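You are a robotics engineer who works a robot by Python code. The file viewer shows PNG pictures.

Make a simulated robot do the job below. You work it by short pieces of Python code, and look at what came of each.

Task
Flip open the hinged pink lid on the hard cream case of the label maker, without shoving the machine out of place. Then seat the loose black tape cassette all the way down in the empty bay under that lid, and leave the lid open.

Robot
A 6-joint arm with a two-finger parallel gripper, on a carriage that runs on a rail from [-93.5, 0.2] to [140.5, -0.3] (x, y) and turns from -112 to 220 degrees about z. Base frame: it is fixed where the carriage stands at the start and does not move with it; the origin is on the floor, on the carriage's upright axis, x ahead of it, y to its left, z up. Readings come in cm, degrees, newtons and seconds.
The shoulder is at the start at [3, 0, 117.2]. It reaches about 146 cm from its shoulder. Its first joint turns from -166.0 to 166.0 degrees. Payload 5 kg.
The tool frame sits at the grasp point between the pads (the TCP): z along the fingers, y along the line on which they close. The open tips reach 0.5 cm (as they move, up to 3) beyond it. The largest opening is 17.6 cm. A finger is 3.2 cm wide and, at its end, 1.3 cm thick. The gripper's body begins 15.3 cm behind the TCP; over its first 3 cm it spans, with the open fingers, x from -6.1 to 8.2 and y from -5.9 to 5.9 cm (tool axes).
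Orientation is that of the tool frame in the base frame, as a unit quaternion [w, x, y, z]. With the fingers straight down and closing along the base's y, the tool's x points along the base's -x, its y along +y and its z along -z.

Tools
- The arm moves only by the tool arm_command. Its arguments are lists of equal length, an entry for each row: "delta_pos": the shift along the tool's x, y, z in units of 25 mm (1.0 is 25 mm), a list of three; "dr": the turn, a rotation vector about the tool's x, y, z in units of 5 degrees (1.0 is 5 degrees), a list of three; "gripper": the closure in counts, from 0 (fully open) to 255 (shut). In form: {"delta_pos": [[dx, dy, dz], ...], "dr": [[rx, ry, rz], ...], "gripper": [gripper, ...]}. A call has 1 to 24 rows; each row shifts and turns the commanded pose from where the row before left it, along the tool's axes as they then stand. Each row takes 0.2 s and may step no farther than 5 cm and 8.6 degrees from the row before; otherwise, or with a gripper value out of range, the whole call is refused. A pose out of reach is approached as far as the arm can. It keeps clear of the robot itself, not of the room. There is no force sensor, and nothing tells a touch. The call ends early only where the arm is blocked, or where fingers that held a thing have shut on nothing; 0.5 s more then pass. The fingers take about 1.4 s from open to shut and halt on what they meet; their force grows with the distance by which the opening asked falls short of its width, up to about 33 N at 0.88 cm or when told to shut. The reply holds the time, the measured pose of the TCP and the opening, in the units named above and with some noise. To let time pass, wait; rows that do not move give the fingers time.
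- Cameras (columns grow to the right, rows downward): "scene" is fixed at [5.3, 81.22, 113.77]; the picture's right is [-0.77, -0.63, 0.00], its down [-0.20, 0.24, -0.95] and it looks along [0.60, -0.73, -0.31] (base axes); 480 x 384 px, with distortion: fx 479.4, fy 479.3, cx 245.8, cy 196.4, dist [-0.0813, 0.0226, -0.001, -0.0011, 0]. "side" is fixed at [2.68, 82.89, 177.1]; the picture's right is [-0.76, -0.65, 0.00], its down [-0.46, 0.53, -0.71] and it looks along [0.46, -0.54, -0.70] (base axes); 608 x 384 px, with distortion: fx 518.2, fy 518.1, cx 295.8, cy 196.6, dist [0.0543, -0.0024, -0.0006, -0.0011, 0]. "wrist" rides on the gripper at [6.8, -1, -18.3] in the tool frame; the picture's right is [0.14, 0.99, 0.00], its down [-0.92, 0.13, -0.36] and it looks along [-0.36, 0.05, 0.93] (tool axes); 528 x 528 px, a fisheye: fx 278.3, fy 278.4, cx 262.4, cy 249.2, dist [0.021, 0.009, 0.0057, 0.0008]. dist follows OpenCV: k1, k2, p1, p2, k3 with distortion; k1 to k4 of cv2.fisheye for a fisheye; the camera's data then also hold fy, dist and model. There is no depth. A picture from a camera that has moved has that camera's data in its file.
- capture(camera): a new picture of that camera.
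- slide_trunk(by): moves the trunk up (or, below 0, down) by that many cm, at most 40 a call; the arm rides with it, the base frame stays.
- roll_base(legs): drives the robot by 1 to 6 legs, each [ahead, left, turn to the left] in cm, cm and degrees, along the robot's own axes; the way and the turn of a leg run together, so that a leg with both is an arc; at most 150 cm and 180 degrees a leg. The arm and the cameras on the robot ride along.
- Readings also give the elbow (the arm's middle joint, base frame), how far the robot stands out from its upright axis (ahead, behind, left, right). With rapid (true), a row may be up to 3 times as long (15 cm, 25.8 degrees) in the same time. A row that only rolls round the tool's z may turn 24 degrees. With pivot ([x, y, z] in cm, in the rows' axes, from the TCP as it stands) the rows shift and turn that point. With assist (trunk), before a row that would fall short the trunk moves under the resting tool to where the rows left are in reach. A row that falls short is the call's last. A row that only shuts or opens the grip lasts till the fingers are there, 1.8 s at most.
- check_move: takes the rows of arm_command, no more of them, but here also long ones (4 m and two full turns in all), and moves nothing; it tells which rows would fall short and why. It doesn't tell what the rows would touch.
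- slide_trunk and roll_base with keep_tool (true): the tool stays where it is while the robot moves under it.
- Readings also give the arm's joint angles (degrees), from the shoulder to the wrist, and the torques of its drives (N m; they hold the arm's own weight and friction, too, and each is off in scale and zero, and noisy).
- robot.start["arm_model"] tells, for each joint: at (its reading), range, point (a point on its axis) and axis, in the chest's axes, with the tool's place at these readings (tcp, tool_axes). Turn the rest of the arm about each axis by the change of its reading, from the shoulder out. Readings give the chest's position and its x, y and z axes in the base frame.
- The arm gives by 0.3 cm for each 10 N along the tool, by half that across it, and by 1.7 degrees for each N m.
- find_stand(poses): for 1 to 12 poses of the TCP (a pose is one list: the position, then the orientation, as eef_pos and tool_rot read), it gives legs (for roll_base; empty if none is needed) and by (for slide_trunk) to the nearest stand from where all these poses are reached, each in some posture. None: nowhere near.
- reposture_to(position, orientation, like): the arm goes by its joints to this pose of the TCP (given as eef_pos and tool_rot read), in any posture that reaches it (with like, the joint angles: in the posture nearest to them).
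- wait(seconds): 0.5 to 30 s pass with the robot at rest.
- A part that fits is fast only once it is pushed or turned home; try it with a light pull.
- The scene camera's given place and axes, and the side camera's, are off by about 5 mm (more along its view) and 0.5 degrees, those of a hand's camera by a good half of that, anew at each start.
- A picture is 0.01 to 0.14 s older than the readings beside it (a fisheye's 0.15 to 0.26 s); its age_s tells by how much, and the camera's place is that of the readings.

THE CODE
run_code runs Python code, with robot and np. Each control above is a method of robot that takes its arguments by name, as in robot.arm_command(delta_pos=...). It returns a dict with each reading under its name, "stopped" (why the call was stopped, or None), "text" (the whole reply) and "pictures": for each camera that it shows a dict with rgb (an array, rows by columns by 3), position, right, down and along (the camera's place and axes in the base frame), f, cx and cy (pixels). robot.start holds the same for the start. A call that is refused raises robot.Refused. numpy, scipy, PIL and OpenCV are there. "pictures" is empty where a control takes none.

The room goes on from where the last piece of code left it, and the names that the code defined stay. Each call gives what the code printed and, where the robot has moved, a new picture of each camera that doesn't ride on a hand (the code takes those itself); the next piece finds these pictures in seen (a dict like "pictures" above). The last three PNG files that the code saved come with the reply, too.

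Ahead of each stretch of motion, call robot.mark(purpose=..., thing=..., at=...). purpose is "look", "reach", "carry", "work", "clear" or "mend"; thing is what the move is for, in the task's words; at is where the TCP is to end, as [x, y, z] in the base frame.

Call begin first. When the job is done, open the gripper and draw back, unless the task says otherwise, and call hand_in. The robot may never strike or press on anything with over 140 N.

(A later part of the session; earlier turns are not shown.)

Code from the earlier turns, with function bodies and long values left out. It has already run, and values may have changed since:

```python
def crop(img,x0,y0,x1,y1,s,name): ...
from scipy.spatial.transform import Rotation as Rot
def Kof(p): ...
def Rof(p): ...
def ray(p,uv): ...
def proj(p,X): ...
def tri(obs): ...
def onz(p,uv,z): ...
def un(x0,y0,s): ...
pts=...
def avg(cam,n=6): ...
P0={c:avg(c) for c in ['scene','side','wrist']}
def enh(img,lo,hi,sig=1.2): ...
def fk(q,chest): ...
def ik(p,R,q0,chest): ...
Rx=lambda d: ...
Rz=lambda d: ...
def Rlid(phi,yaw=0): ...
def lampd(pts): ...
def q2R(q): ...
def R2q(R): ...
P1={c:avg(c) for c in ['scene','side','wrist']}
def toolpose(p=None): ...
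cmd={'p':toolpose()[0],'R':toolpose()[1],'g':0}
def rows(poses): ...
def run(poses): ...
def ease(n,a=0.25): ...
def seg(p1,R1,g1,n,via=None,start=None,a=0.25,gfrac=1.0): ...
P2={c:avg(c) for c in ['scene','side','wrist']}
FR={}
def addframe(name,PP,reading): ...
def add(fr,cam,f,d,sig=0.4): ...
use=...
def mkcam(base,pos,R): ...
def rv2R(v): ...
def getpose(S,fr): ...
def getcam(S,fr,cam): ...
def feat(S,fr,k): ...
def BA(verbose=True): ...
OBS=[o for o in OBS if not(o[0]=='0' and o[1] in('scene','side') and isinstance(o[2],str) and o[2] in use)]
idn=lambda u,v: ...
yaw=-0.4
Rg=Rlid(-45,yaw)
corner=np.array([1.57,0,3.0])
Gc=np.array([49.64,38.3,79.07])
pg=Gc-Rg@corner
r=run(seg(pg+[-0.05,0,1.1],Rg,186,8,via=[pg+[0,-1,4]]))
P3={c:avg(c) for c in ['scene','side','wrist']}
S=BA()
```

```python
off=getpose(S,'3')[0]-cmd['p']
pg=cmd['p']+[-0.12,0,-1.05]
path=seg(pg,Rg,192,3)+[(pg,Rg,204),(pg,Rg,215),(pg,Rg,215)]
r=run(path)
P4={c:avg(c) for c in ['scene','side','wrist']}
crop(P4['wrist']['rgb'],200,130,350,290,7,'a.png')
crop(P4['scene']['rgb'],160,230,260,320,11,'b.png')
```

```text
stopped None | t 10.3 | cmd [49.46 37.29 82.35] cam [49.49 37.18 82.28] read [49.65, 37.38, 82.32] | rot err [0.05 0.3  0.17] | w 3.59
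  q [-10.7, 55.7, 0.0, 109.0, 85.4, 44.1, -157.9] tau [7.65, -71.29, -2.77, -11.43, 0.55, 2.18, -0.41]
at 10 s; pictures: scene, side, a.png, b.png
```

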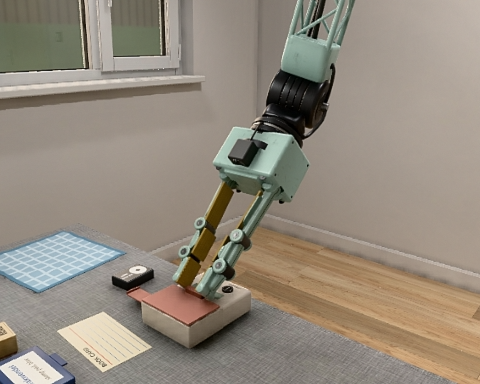

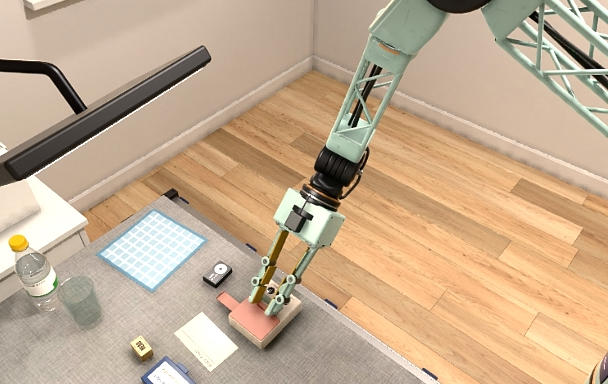

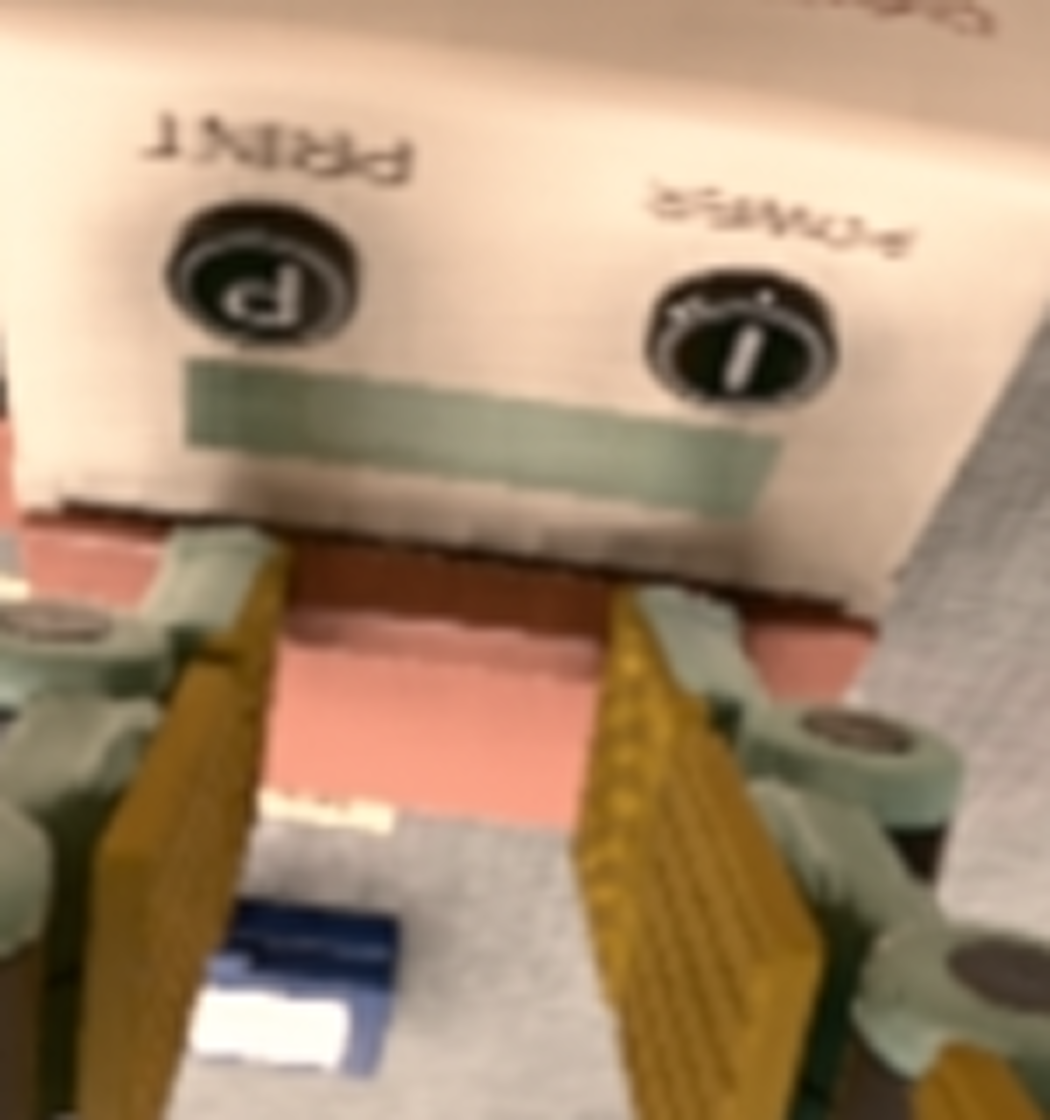

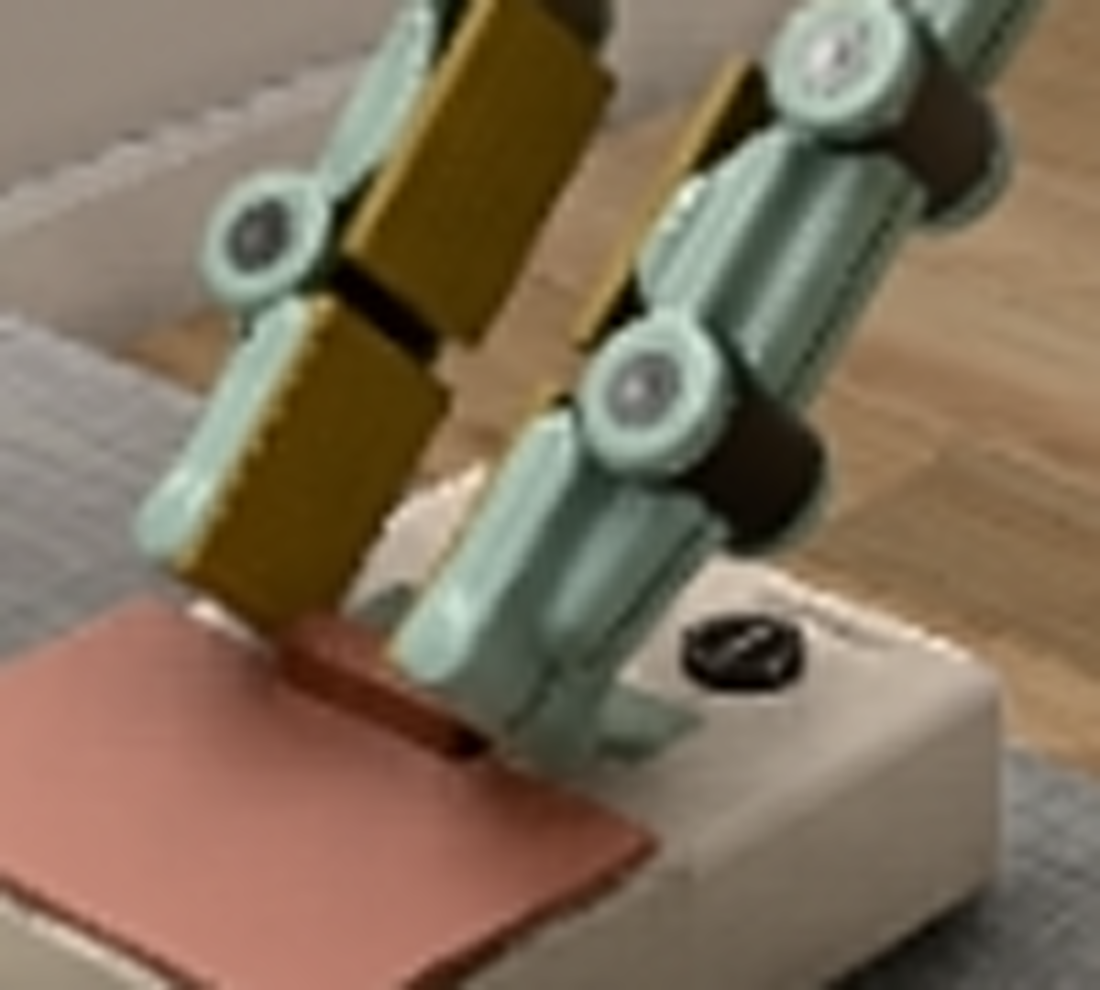

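```python
Hc=np.array([49.46,44.75,78.92]);hax=Rz(yaw)@np.array([1.,0,0])
def lidpose(th):
    Q=Rot.from_rotvec(-hax*np.radians(th)).as_matrix();return Hc+Q@(pg-Hc),Q@Rg
def arc(t0,t1,n,g=215): return [(*lidpose(t0+(t1-t0)*s),g) for s in ease(n)]
print(robot.check_move(**rows(arc(0,110,24)))['text'])
robot.mark(purpose='work',thing='hinged pink lid',at=lidpose(100)[0].tolist())
r=run(arc(0,20,5))
P5={c:avg(c) for c in ['scene','side','wrist']}
def pair(A,B,cam,x0,y0,x1,y1,s,name):
    im=np.hstack([A[cam]['rgb'][y0:y1,x0:x1],B[cam]['rgb'][y0:y1,x0:x1]]);crop(im,0,0,im.shape[1],im.shape[0],s,name)
crop(P5['wrist']['rgb'],170,70,380,290,5,'a.png')
crop(P5['scene']['rgb'],130,250,260,355,9,'b.png')
crop(np.clip(128+2*(P5['scene']['rgb'].astype(int)-P4['scene']['rgb']),0,255).astype(np.uint8),120,250,260,355,6,'c.png')
```

```text
every row is in reach
stopped None | t 11.6 | cmd [49.47 38.91 84.7 ] cam [49.52 38.84 84.69] read [49.61, 39.02, 84.74] | rot err [-0.34  0.26  0.25] | w 3.59
  q [-19.1, 49.6, 0.0, 105.9, 57.0, 27.9, -122.5] tau [9.95, -67.84, -3.04, -14.2, 1.19, 0.68, -0.86]
at 12 s; pictures: scene, side, a.png, b.png, c.png
```

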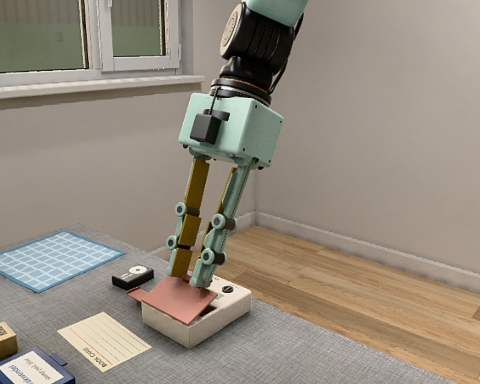

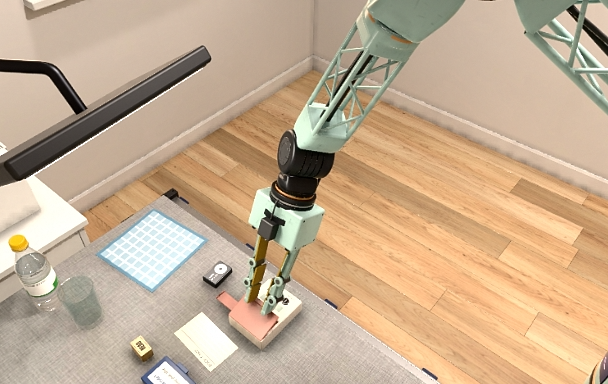

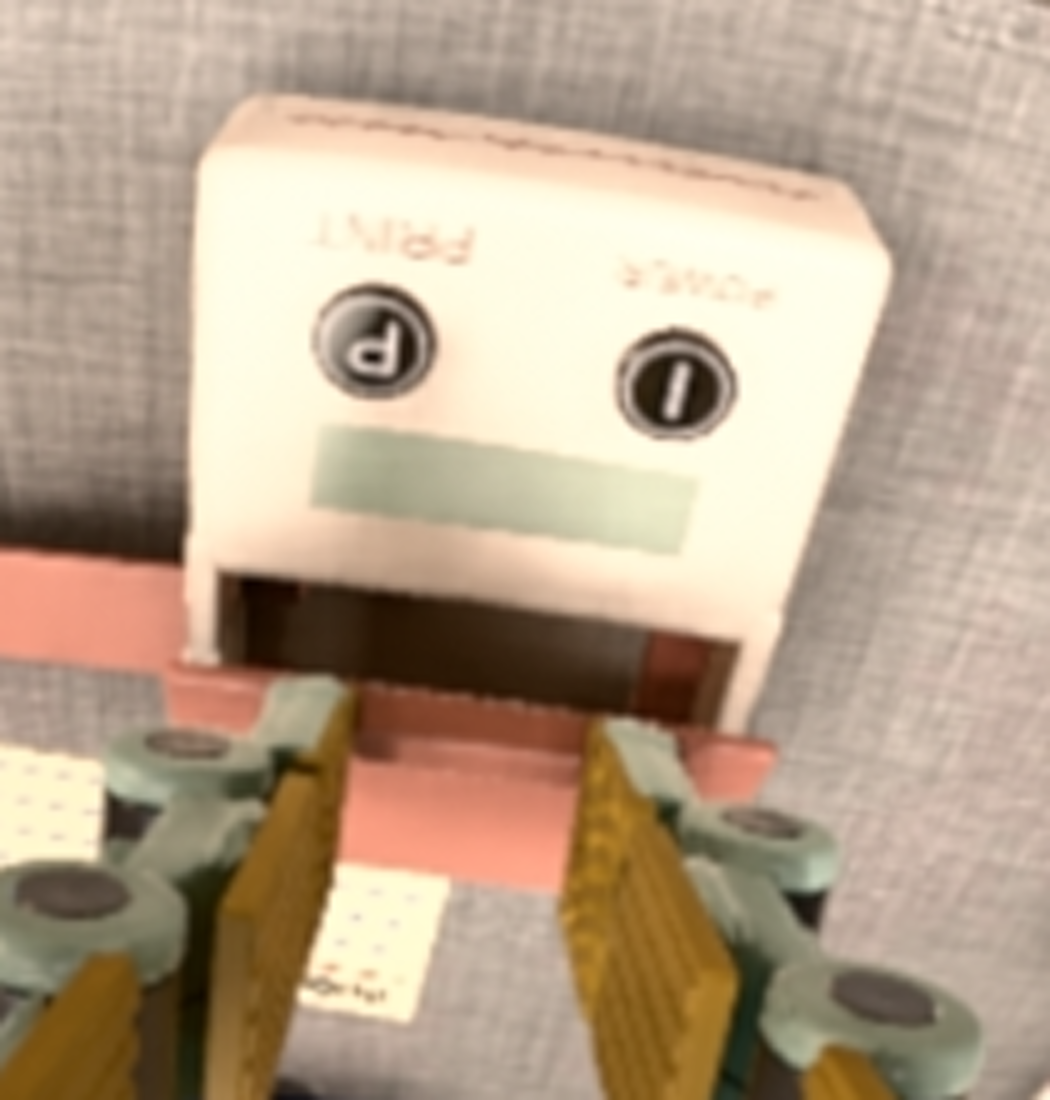

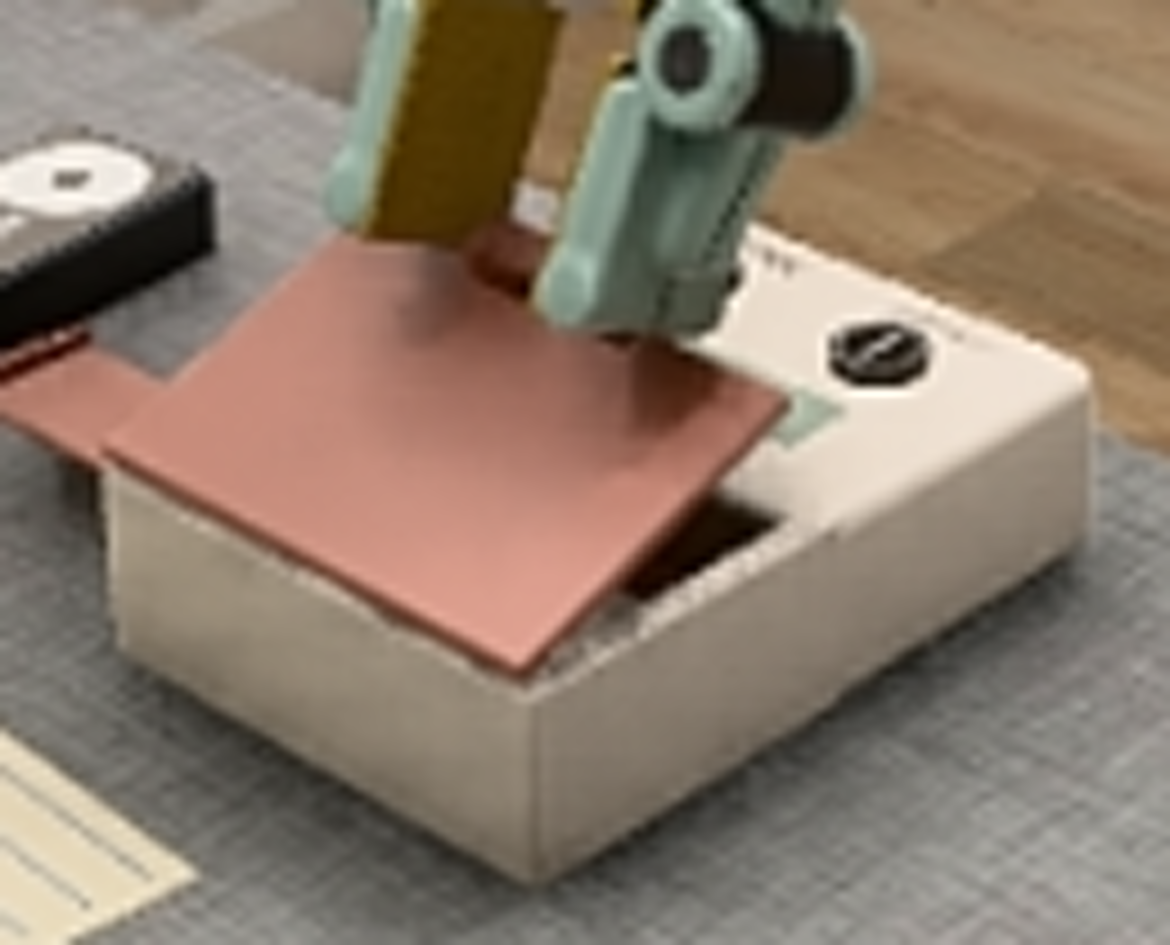

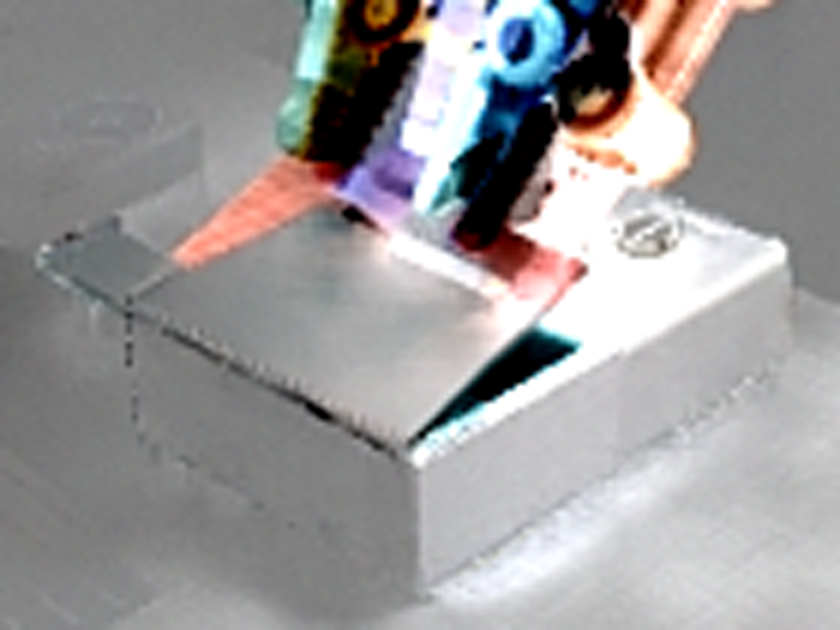

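```python
addframe('5',P5,r)
r=run(arc(20,70,11))
P6={c:avg(c) for c in ['scene','side','wrist']};addframe('6',P6,r)
def diff(A,B,name): crop(np.clip(128+2*(A['scene']['rgb'].astype(int)-B['scene']['rgb']),0,255).astype(np.uint8),115,250,260,355,6,name)
crop(P6['wrist']['rgb'],150,30,390,290,4,'a.png')
crop(P6['scene']['rgb'],115,250,260,355,8,'b.png')
diff(P6,P0,'c.png')
```

```text
stopped None | t 14.3 | cmd [49.52 45.42 87.1 ] cam [49.62 45.4  87.21] read [49.72, 45.51, 87.13] | rot err [-0.03  0.32 -0.18] | w 3.59
  q [-39.4, 58.0, 0.0, 77.8, -21.1, 62.8, -37.1] tau [9.79, -80.77, -3.35, -21.11, -1.01, 1.17, -0.44]
at 14 s; pictures: scene, side, a.png, b.png, c.png
```

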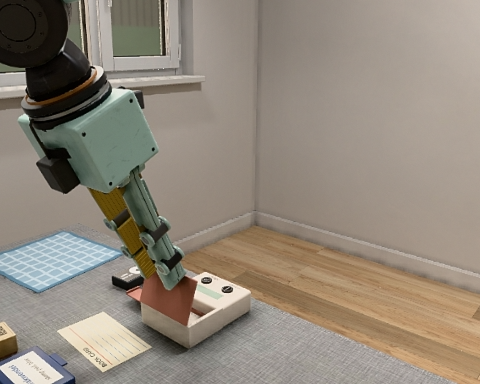

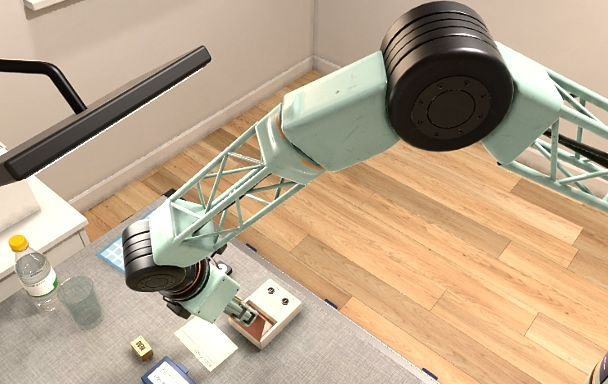

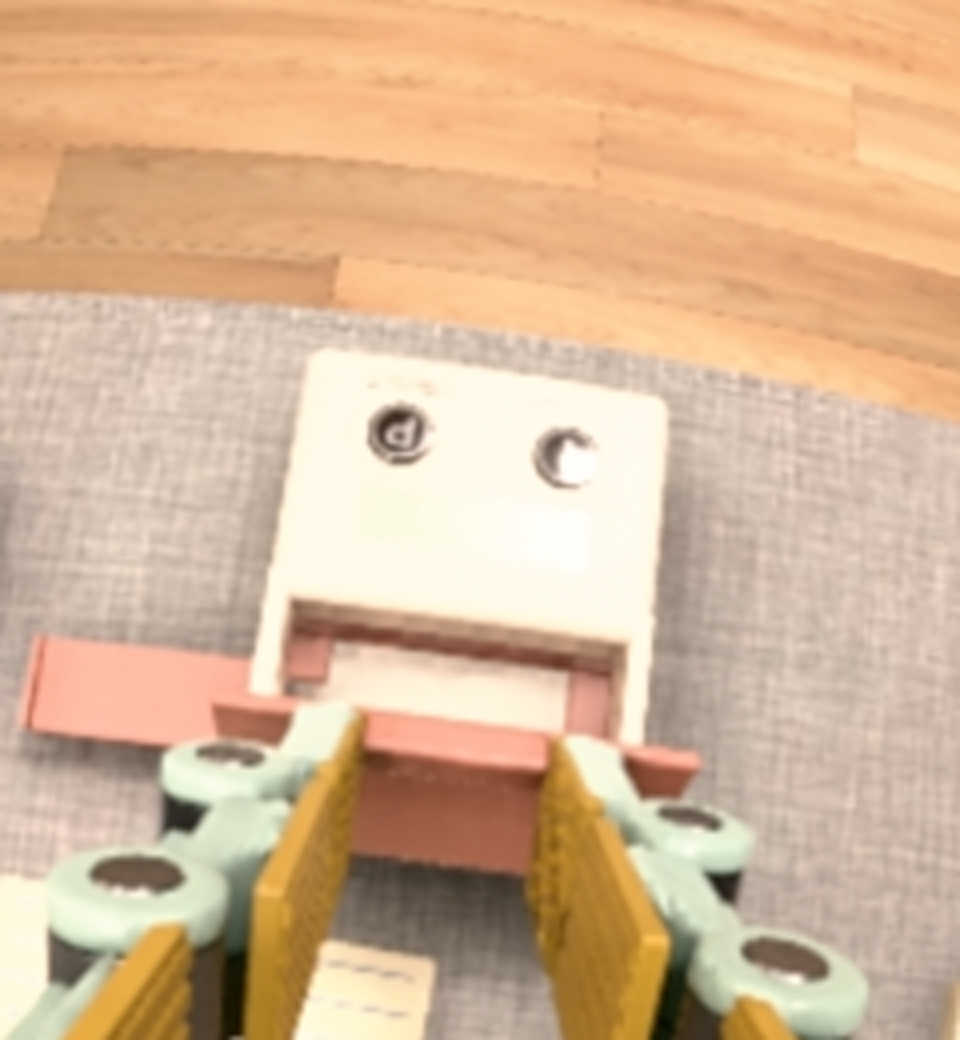

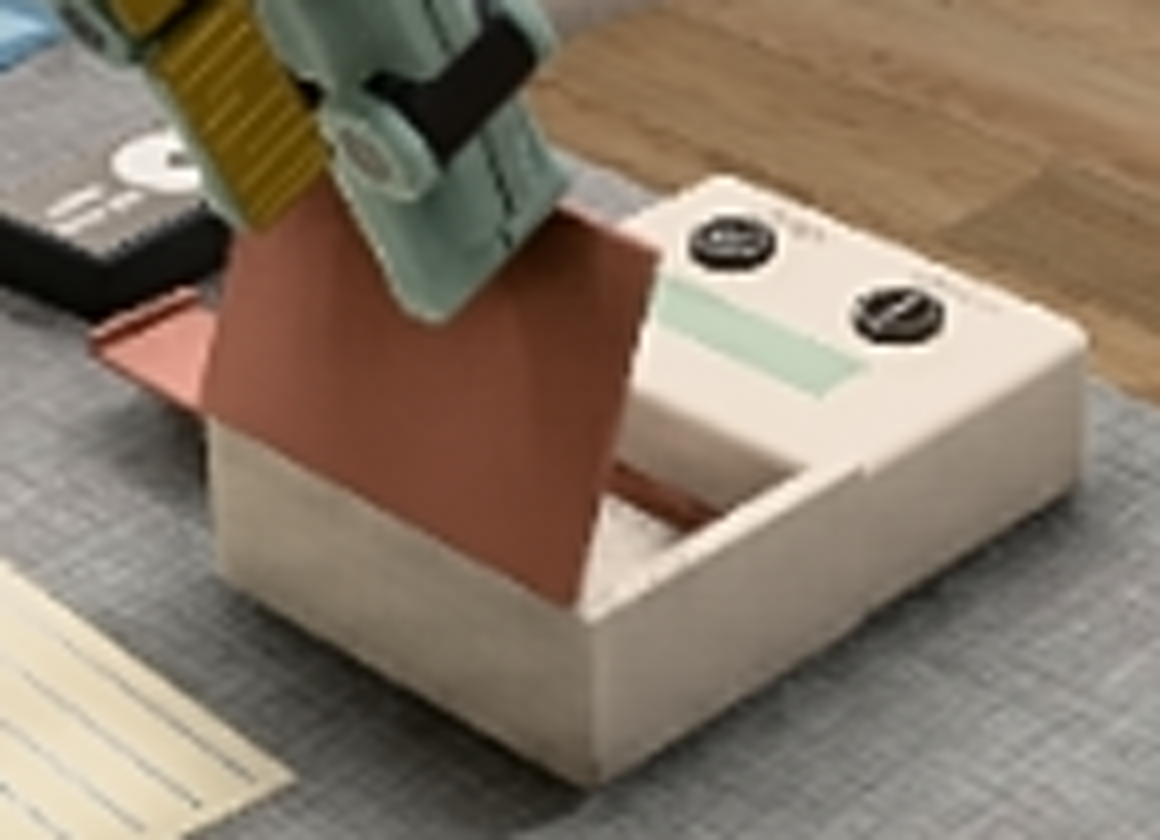

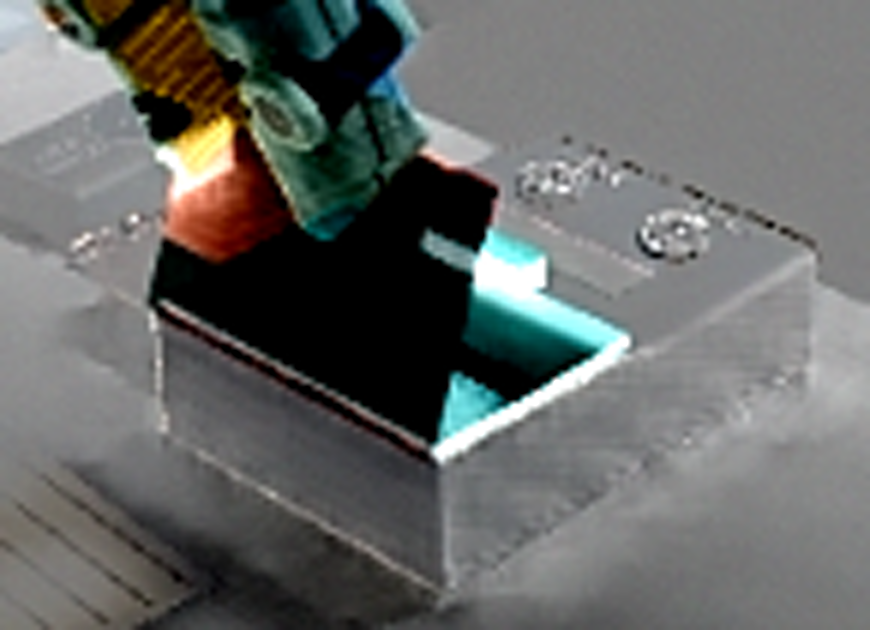

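```python
r=run(arc(70,100,8))
P7={c:avg(c) for c in ['scene','side','wrist']};addframe('7',P7,r)
pair(P6,P7,'wrist',190,170,340,290,5,'a.png')
crop(P7['scene']['rgb'],115,250,260,355,8,'b.png')
diff(P7,P6,'c.png')
```

```text
stopped None | t 16.3 | cmd [49.55 49.42 85.67] cam [49.58 49.42 85.65] read [49.78, 49.44, 85.7] | rot err [-0.4   0.37 -0.21] | w 3.59
  q [-46.7, 76.8, 0.0, 47.9, -34.4, 100.2, -34.6] tau [8.05, -88.71, -2.93, -20.26, -0.94, 1.78, -0.2]
at 16 s; pictures: scene, side, a.png, b.png, c.png
```

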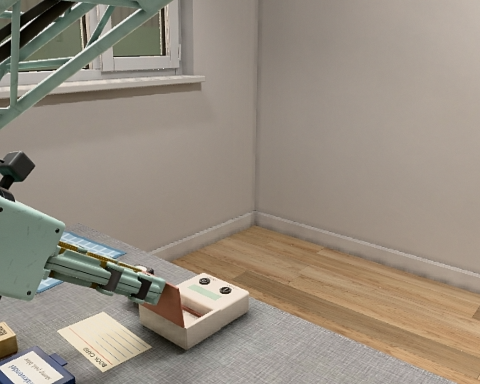

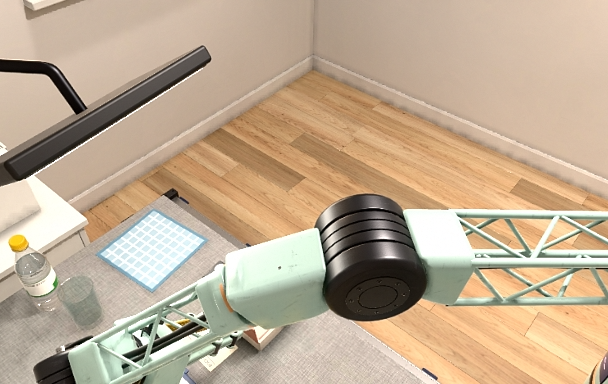

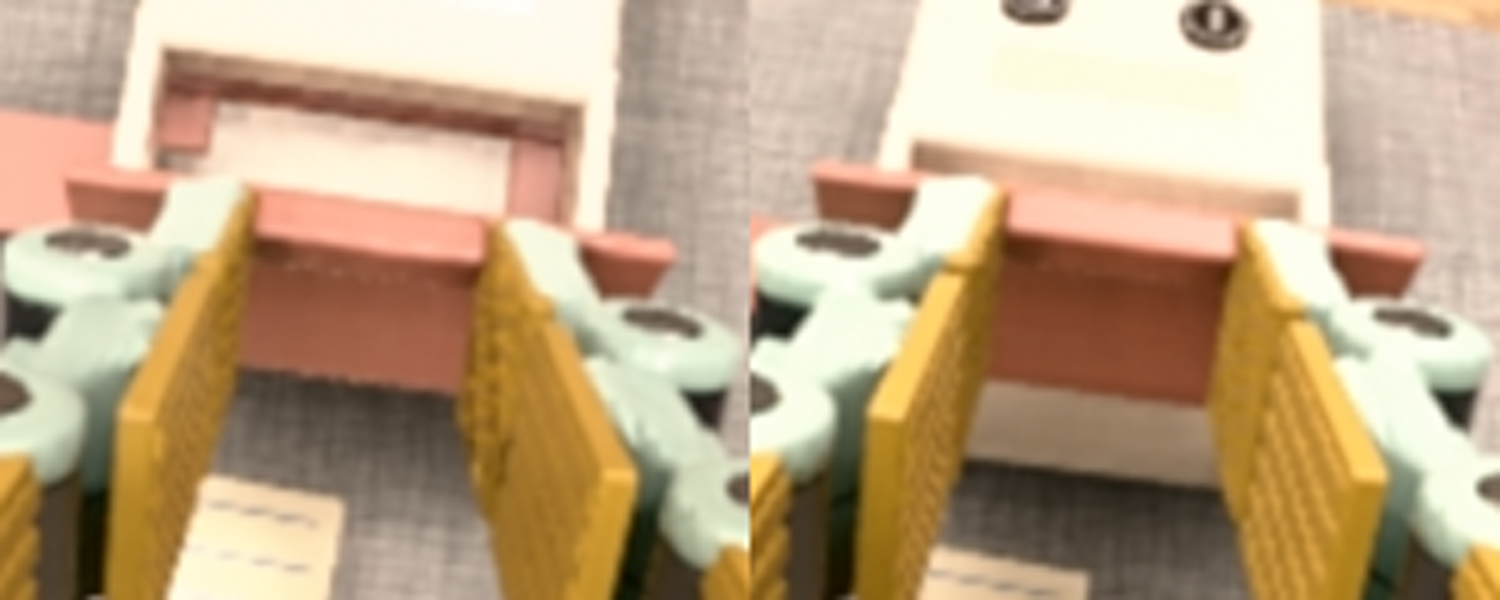

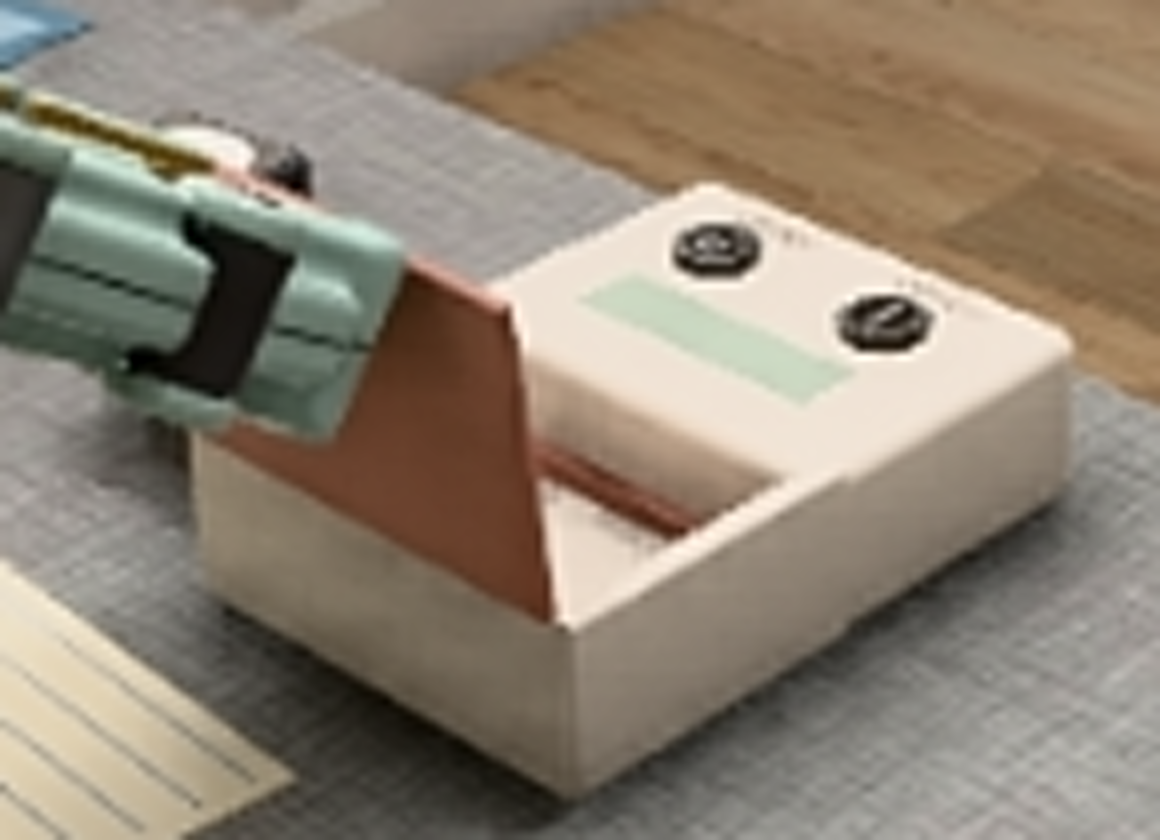

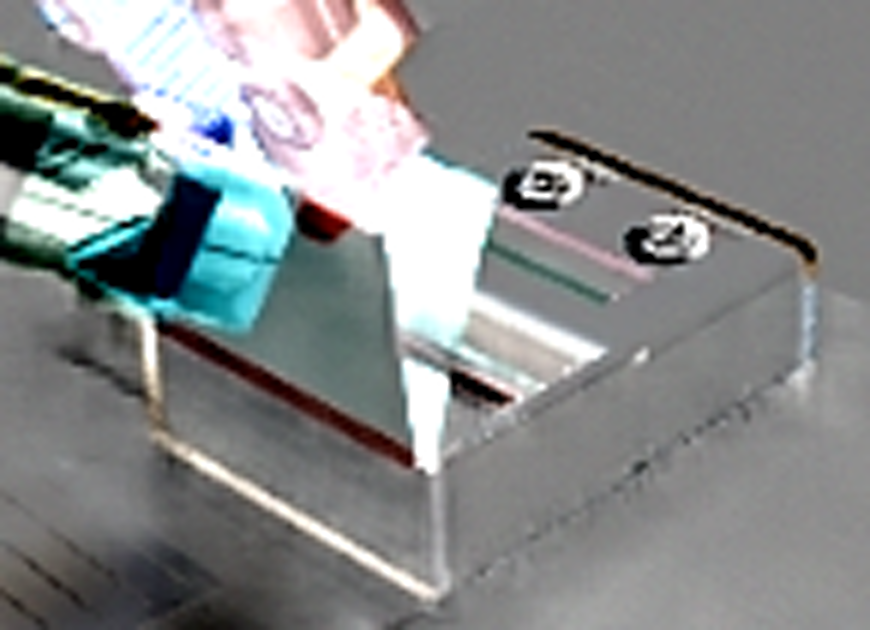

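```python
def onx(p,uv,x):
    o,d=ray(p,uv); return o+d*(x-o[0])/d[0]
sc=getcam(S,'0','scene');s8=un(115,250,8)
for nm,(u,v) in {'70':((574,608),(655,265)),'100':((552,622),(508,318))}.items():
    A=onx(sc,s8(*u),44.73);B=onx(sc,s8(*v),44.76);d=B-A
    print(nm,A,B,np.linalg.norm(d),np.degrees(np.arctan2(d[2],-d[1])))
for nm,(u,v) in {'70':((870,369),(822,399)),'100':((853,376),(805,407))}.items():
    print(nm,onz(sc,s8(*u),78.65)-S['Xd2'],onz(sc,s8(*v),78.63)-S['Xd3'])
im=np.hstack([Q['wrist']['rgb'][195:275,195:335] for Q in (P4,P5)]);im2=np.hstack([Q['wrist']['rgb'][195:275,195:335] for Q in (P6,P7)])
crop(np.vstack([im,im2]),0,0,280,160,5,'a.png')
```

```text
70 [44.73 45.07 78.87] [44.76 42.98 84.39] 5.896580399384403 69.31137178166566
100 [44.73 45.56 78.85] [44.76 46.23 84.75] 5.94303154799854 96.42232192447202
70 [-0.07  0.24 -0.01] [-0.07  0.05  0.01]
100 [-0.01  0.64 -0.01] [-0.03  0.47  0.01]
at 16 s; pictures: a.png
```

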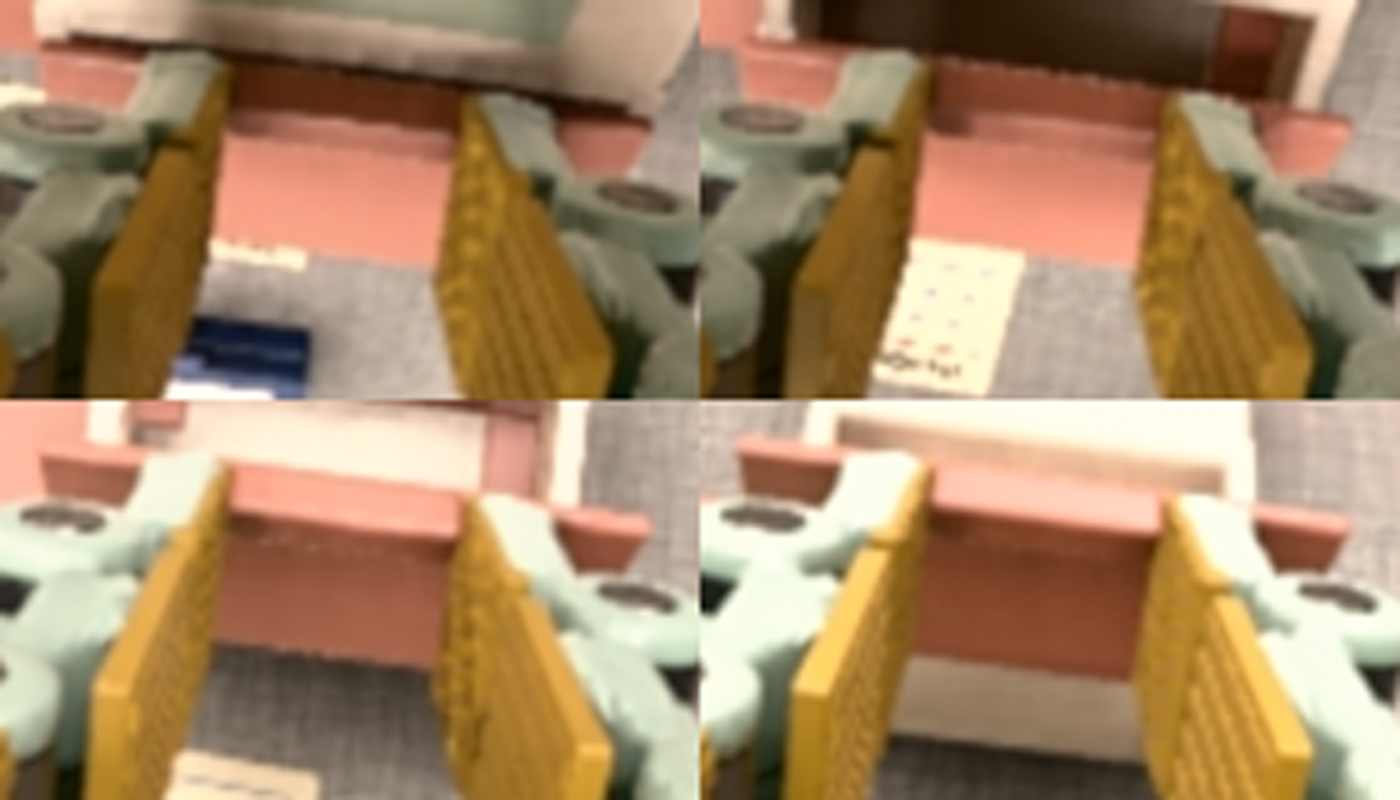

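```python
p7,R7=cmd['p'].copy(),cmd['R'].copy()
robot.mark(purpose='clear',thing='hinged pink lid',at=(p7+[0,1,4]).tolist())
r=run([(p7,R7,188)])
P8={c:avg(c) for c in ['scene','side','wrist']}
pair(P7,P8,'wrist',190,170,340,290,5,'a.png')
crop(P8['scene']['rgb'],115,250,260,355,8,'b.png')
diff(P8,P7,'c.png')
```

```text
stopped None | t 17.1 | cmd [49.55 49.42 85.67] cam [49.74 49.32 85.6 ] read [49.7, 49.51, 85.6] | rot err [ 0.09  0.36 -0.14] | w 4.62
  q [-46.6, 76.5, 0.0, 48.5, -34.1, 99.5, -34.5] tau [7.93, -89.56, -2.88, -19.88, -1.38, 2.23, -0.25]
at 17 s; pictures: scene, side, a.png, b.png, c.png
```

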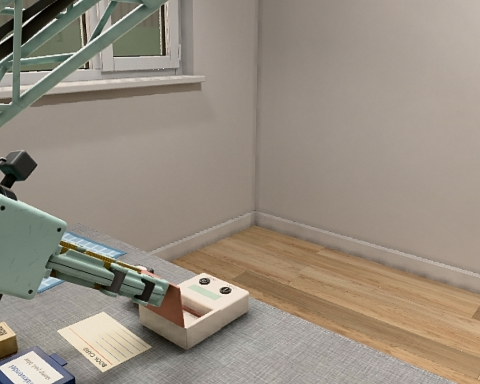

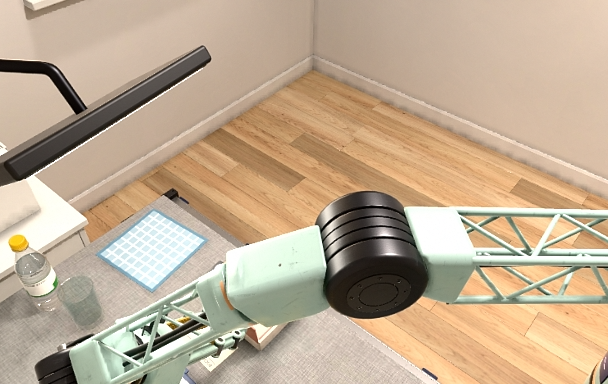

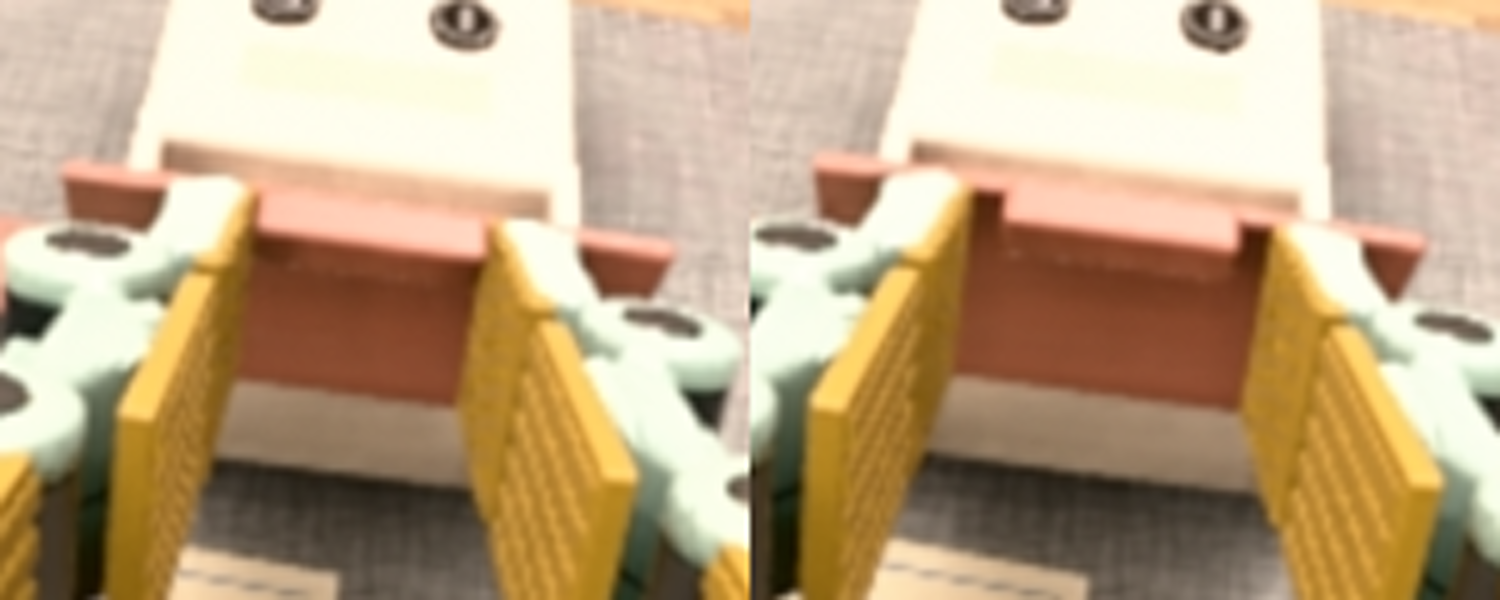

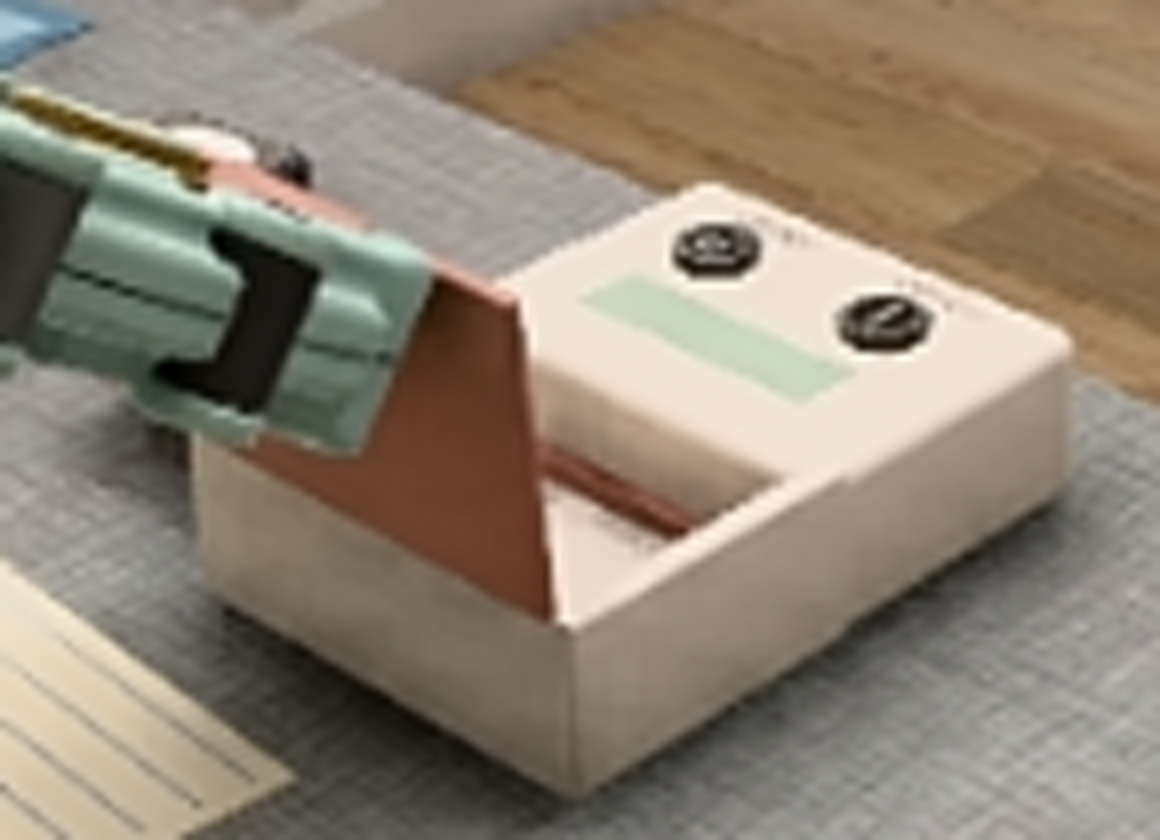

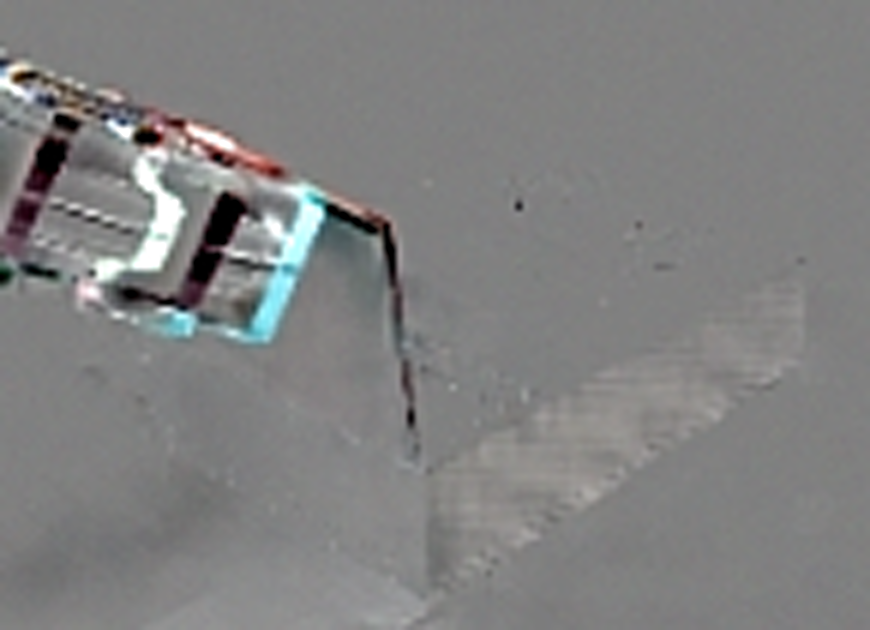

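```python
addframe('8',P8,r)
w6=getcam(S,'6','wrist');u6=un(190,170,5);w5=getcam(S,'5','wrist');u5=un(170,70,5)
print('rim',onz(w6,u6(163,46),78.64),onz(w6,u6(585,103),78.64),onz(w5,u5(218,569),78.64),onz(w5,u5(745,641),78.64))
def ony(p,uv,y):
    o,d=ray(p,uv); return o+d*(y-o[1])/d[1]
A=onz(sc,s8(787,480),78.64);print('scene rim',A)
print('guide top',ony(sc,s8(600,472),A[1]))
for dy in [.2,.3,.4,.5]: print('guide foot',dy,ony(sc,s8(600,503),A[1]+dy), ony(w6,u6(370,115),38.95+dy))
crop(P6['wrist']['rgb'],205,165,325,225,10,'a.png')
crop(P8['scene']['rgb'],170,285,235,335,16,'b.png')
im=np.rot90(P2['wrist']['rgb'][85:145,110:170]);im2=P1['wrist']['rgb'][218:278,420:480]
crop(np.hstack([im,im2]),0,0,120,60,10,'c.png')
```

```text
Traceback (most recent call last):
  File "code20", line 3, in <module>
    w6=getcam(S,'6','wrist');u6=un(190,170,5);w5=getcam(S,'5','wrist');u5=un(170,70,5)
  File "code10", line 34, in getcam
    p,R=getpose(S,fr);return mkcam(base,p+R@(Cpos+S[cam][:3]),rv2R(S[cam][3:])@Rc@R.T)
        ~~~~~~~^^^^^^
  File "code10", line 30, in getpose
    F=FR[fr];return F['p']+F['R']@S['co']+S['dp'+fr][:3],rv2R(S['dp'+fr][3:])@F['R']
                                          ~^^^^^^^^^
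KeyError: 'dp6'
at 17 s; pictures: none, as the robot has not moved
```

```python
def getpose(S,fr):
    F=FR[fr];dp=S.get('dp'+fr,np.r_[(F['read']-F['p'])/2,0,0,0]);return F['p']+F['R']@S['co']+dp[:3],rv2R(dp[3:])@F['R']
w6=getcam(S,'6','wrist');u6=un(190,170,5);w5=getcam(S,'5','wrist');u5=un(170,70,5)
print('rim',onz(w6,u6(163,46),78.64),onz(w6,u6(585,103),78.64),onz(w5,u5(218,569),78.64),onz(w5,u5(745,641),78.64))
def ony(p,uv,y):
    o,d=ray(p,uv); return o+d*(y-o[1])/d[1]
A=onz(sc,s8(787,480),78.64);print('scene rim',A)
print('guide top',ony(sc,s8(600,472),A[1]))
for dy in [.2,.3,.4,.5]: print('guide foot',dy,ony(sc,s8(600,503),A[1]+dy), ony(w6,u6(370,115),38.95+dy))
crop(P6['wrist']['rgb'],205,165,325,225,10,'a.png')
crop(P8['scene']['rgb'],170,285,235,335,16,'b.png')
im=np.rot90(P2['wrist']['rgb'][85:145,110:170]);im2=P1['wrist']['rgb'][218:278,420:480]
crop(np.hstack([im,im2]),0,0,120,60,10,'c.png')
```

```text
rim [54.03 38.68 78.64] [45.27 38.71 78.64] [54.07 38.65 78.64] [45.04 38.66 78.64]
scene rim [45.1  39.56 78.64]
guide top [49.87 39.56 76.91]
guide foot 0.2 [49.68 39.76 76.41] [49.59 39.15 76.93]
guide foot 0.3 [49.58 39.86 76.5 ] [49.61 39.25 77.31]
guide foot 0.4 [49.47 39.96 76.59] [49.62 39.35 77.68]
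guide foot 0.5 [49.36 40.06 76.68] [49.63 39.45 78.05]
at 17 s; pictures: a.png, b.png, c.png
```

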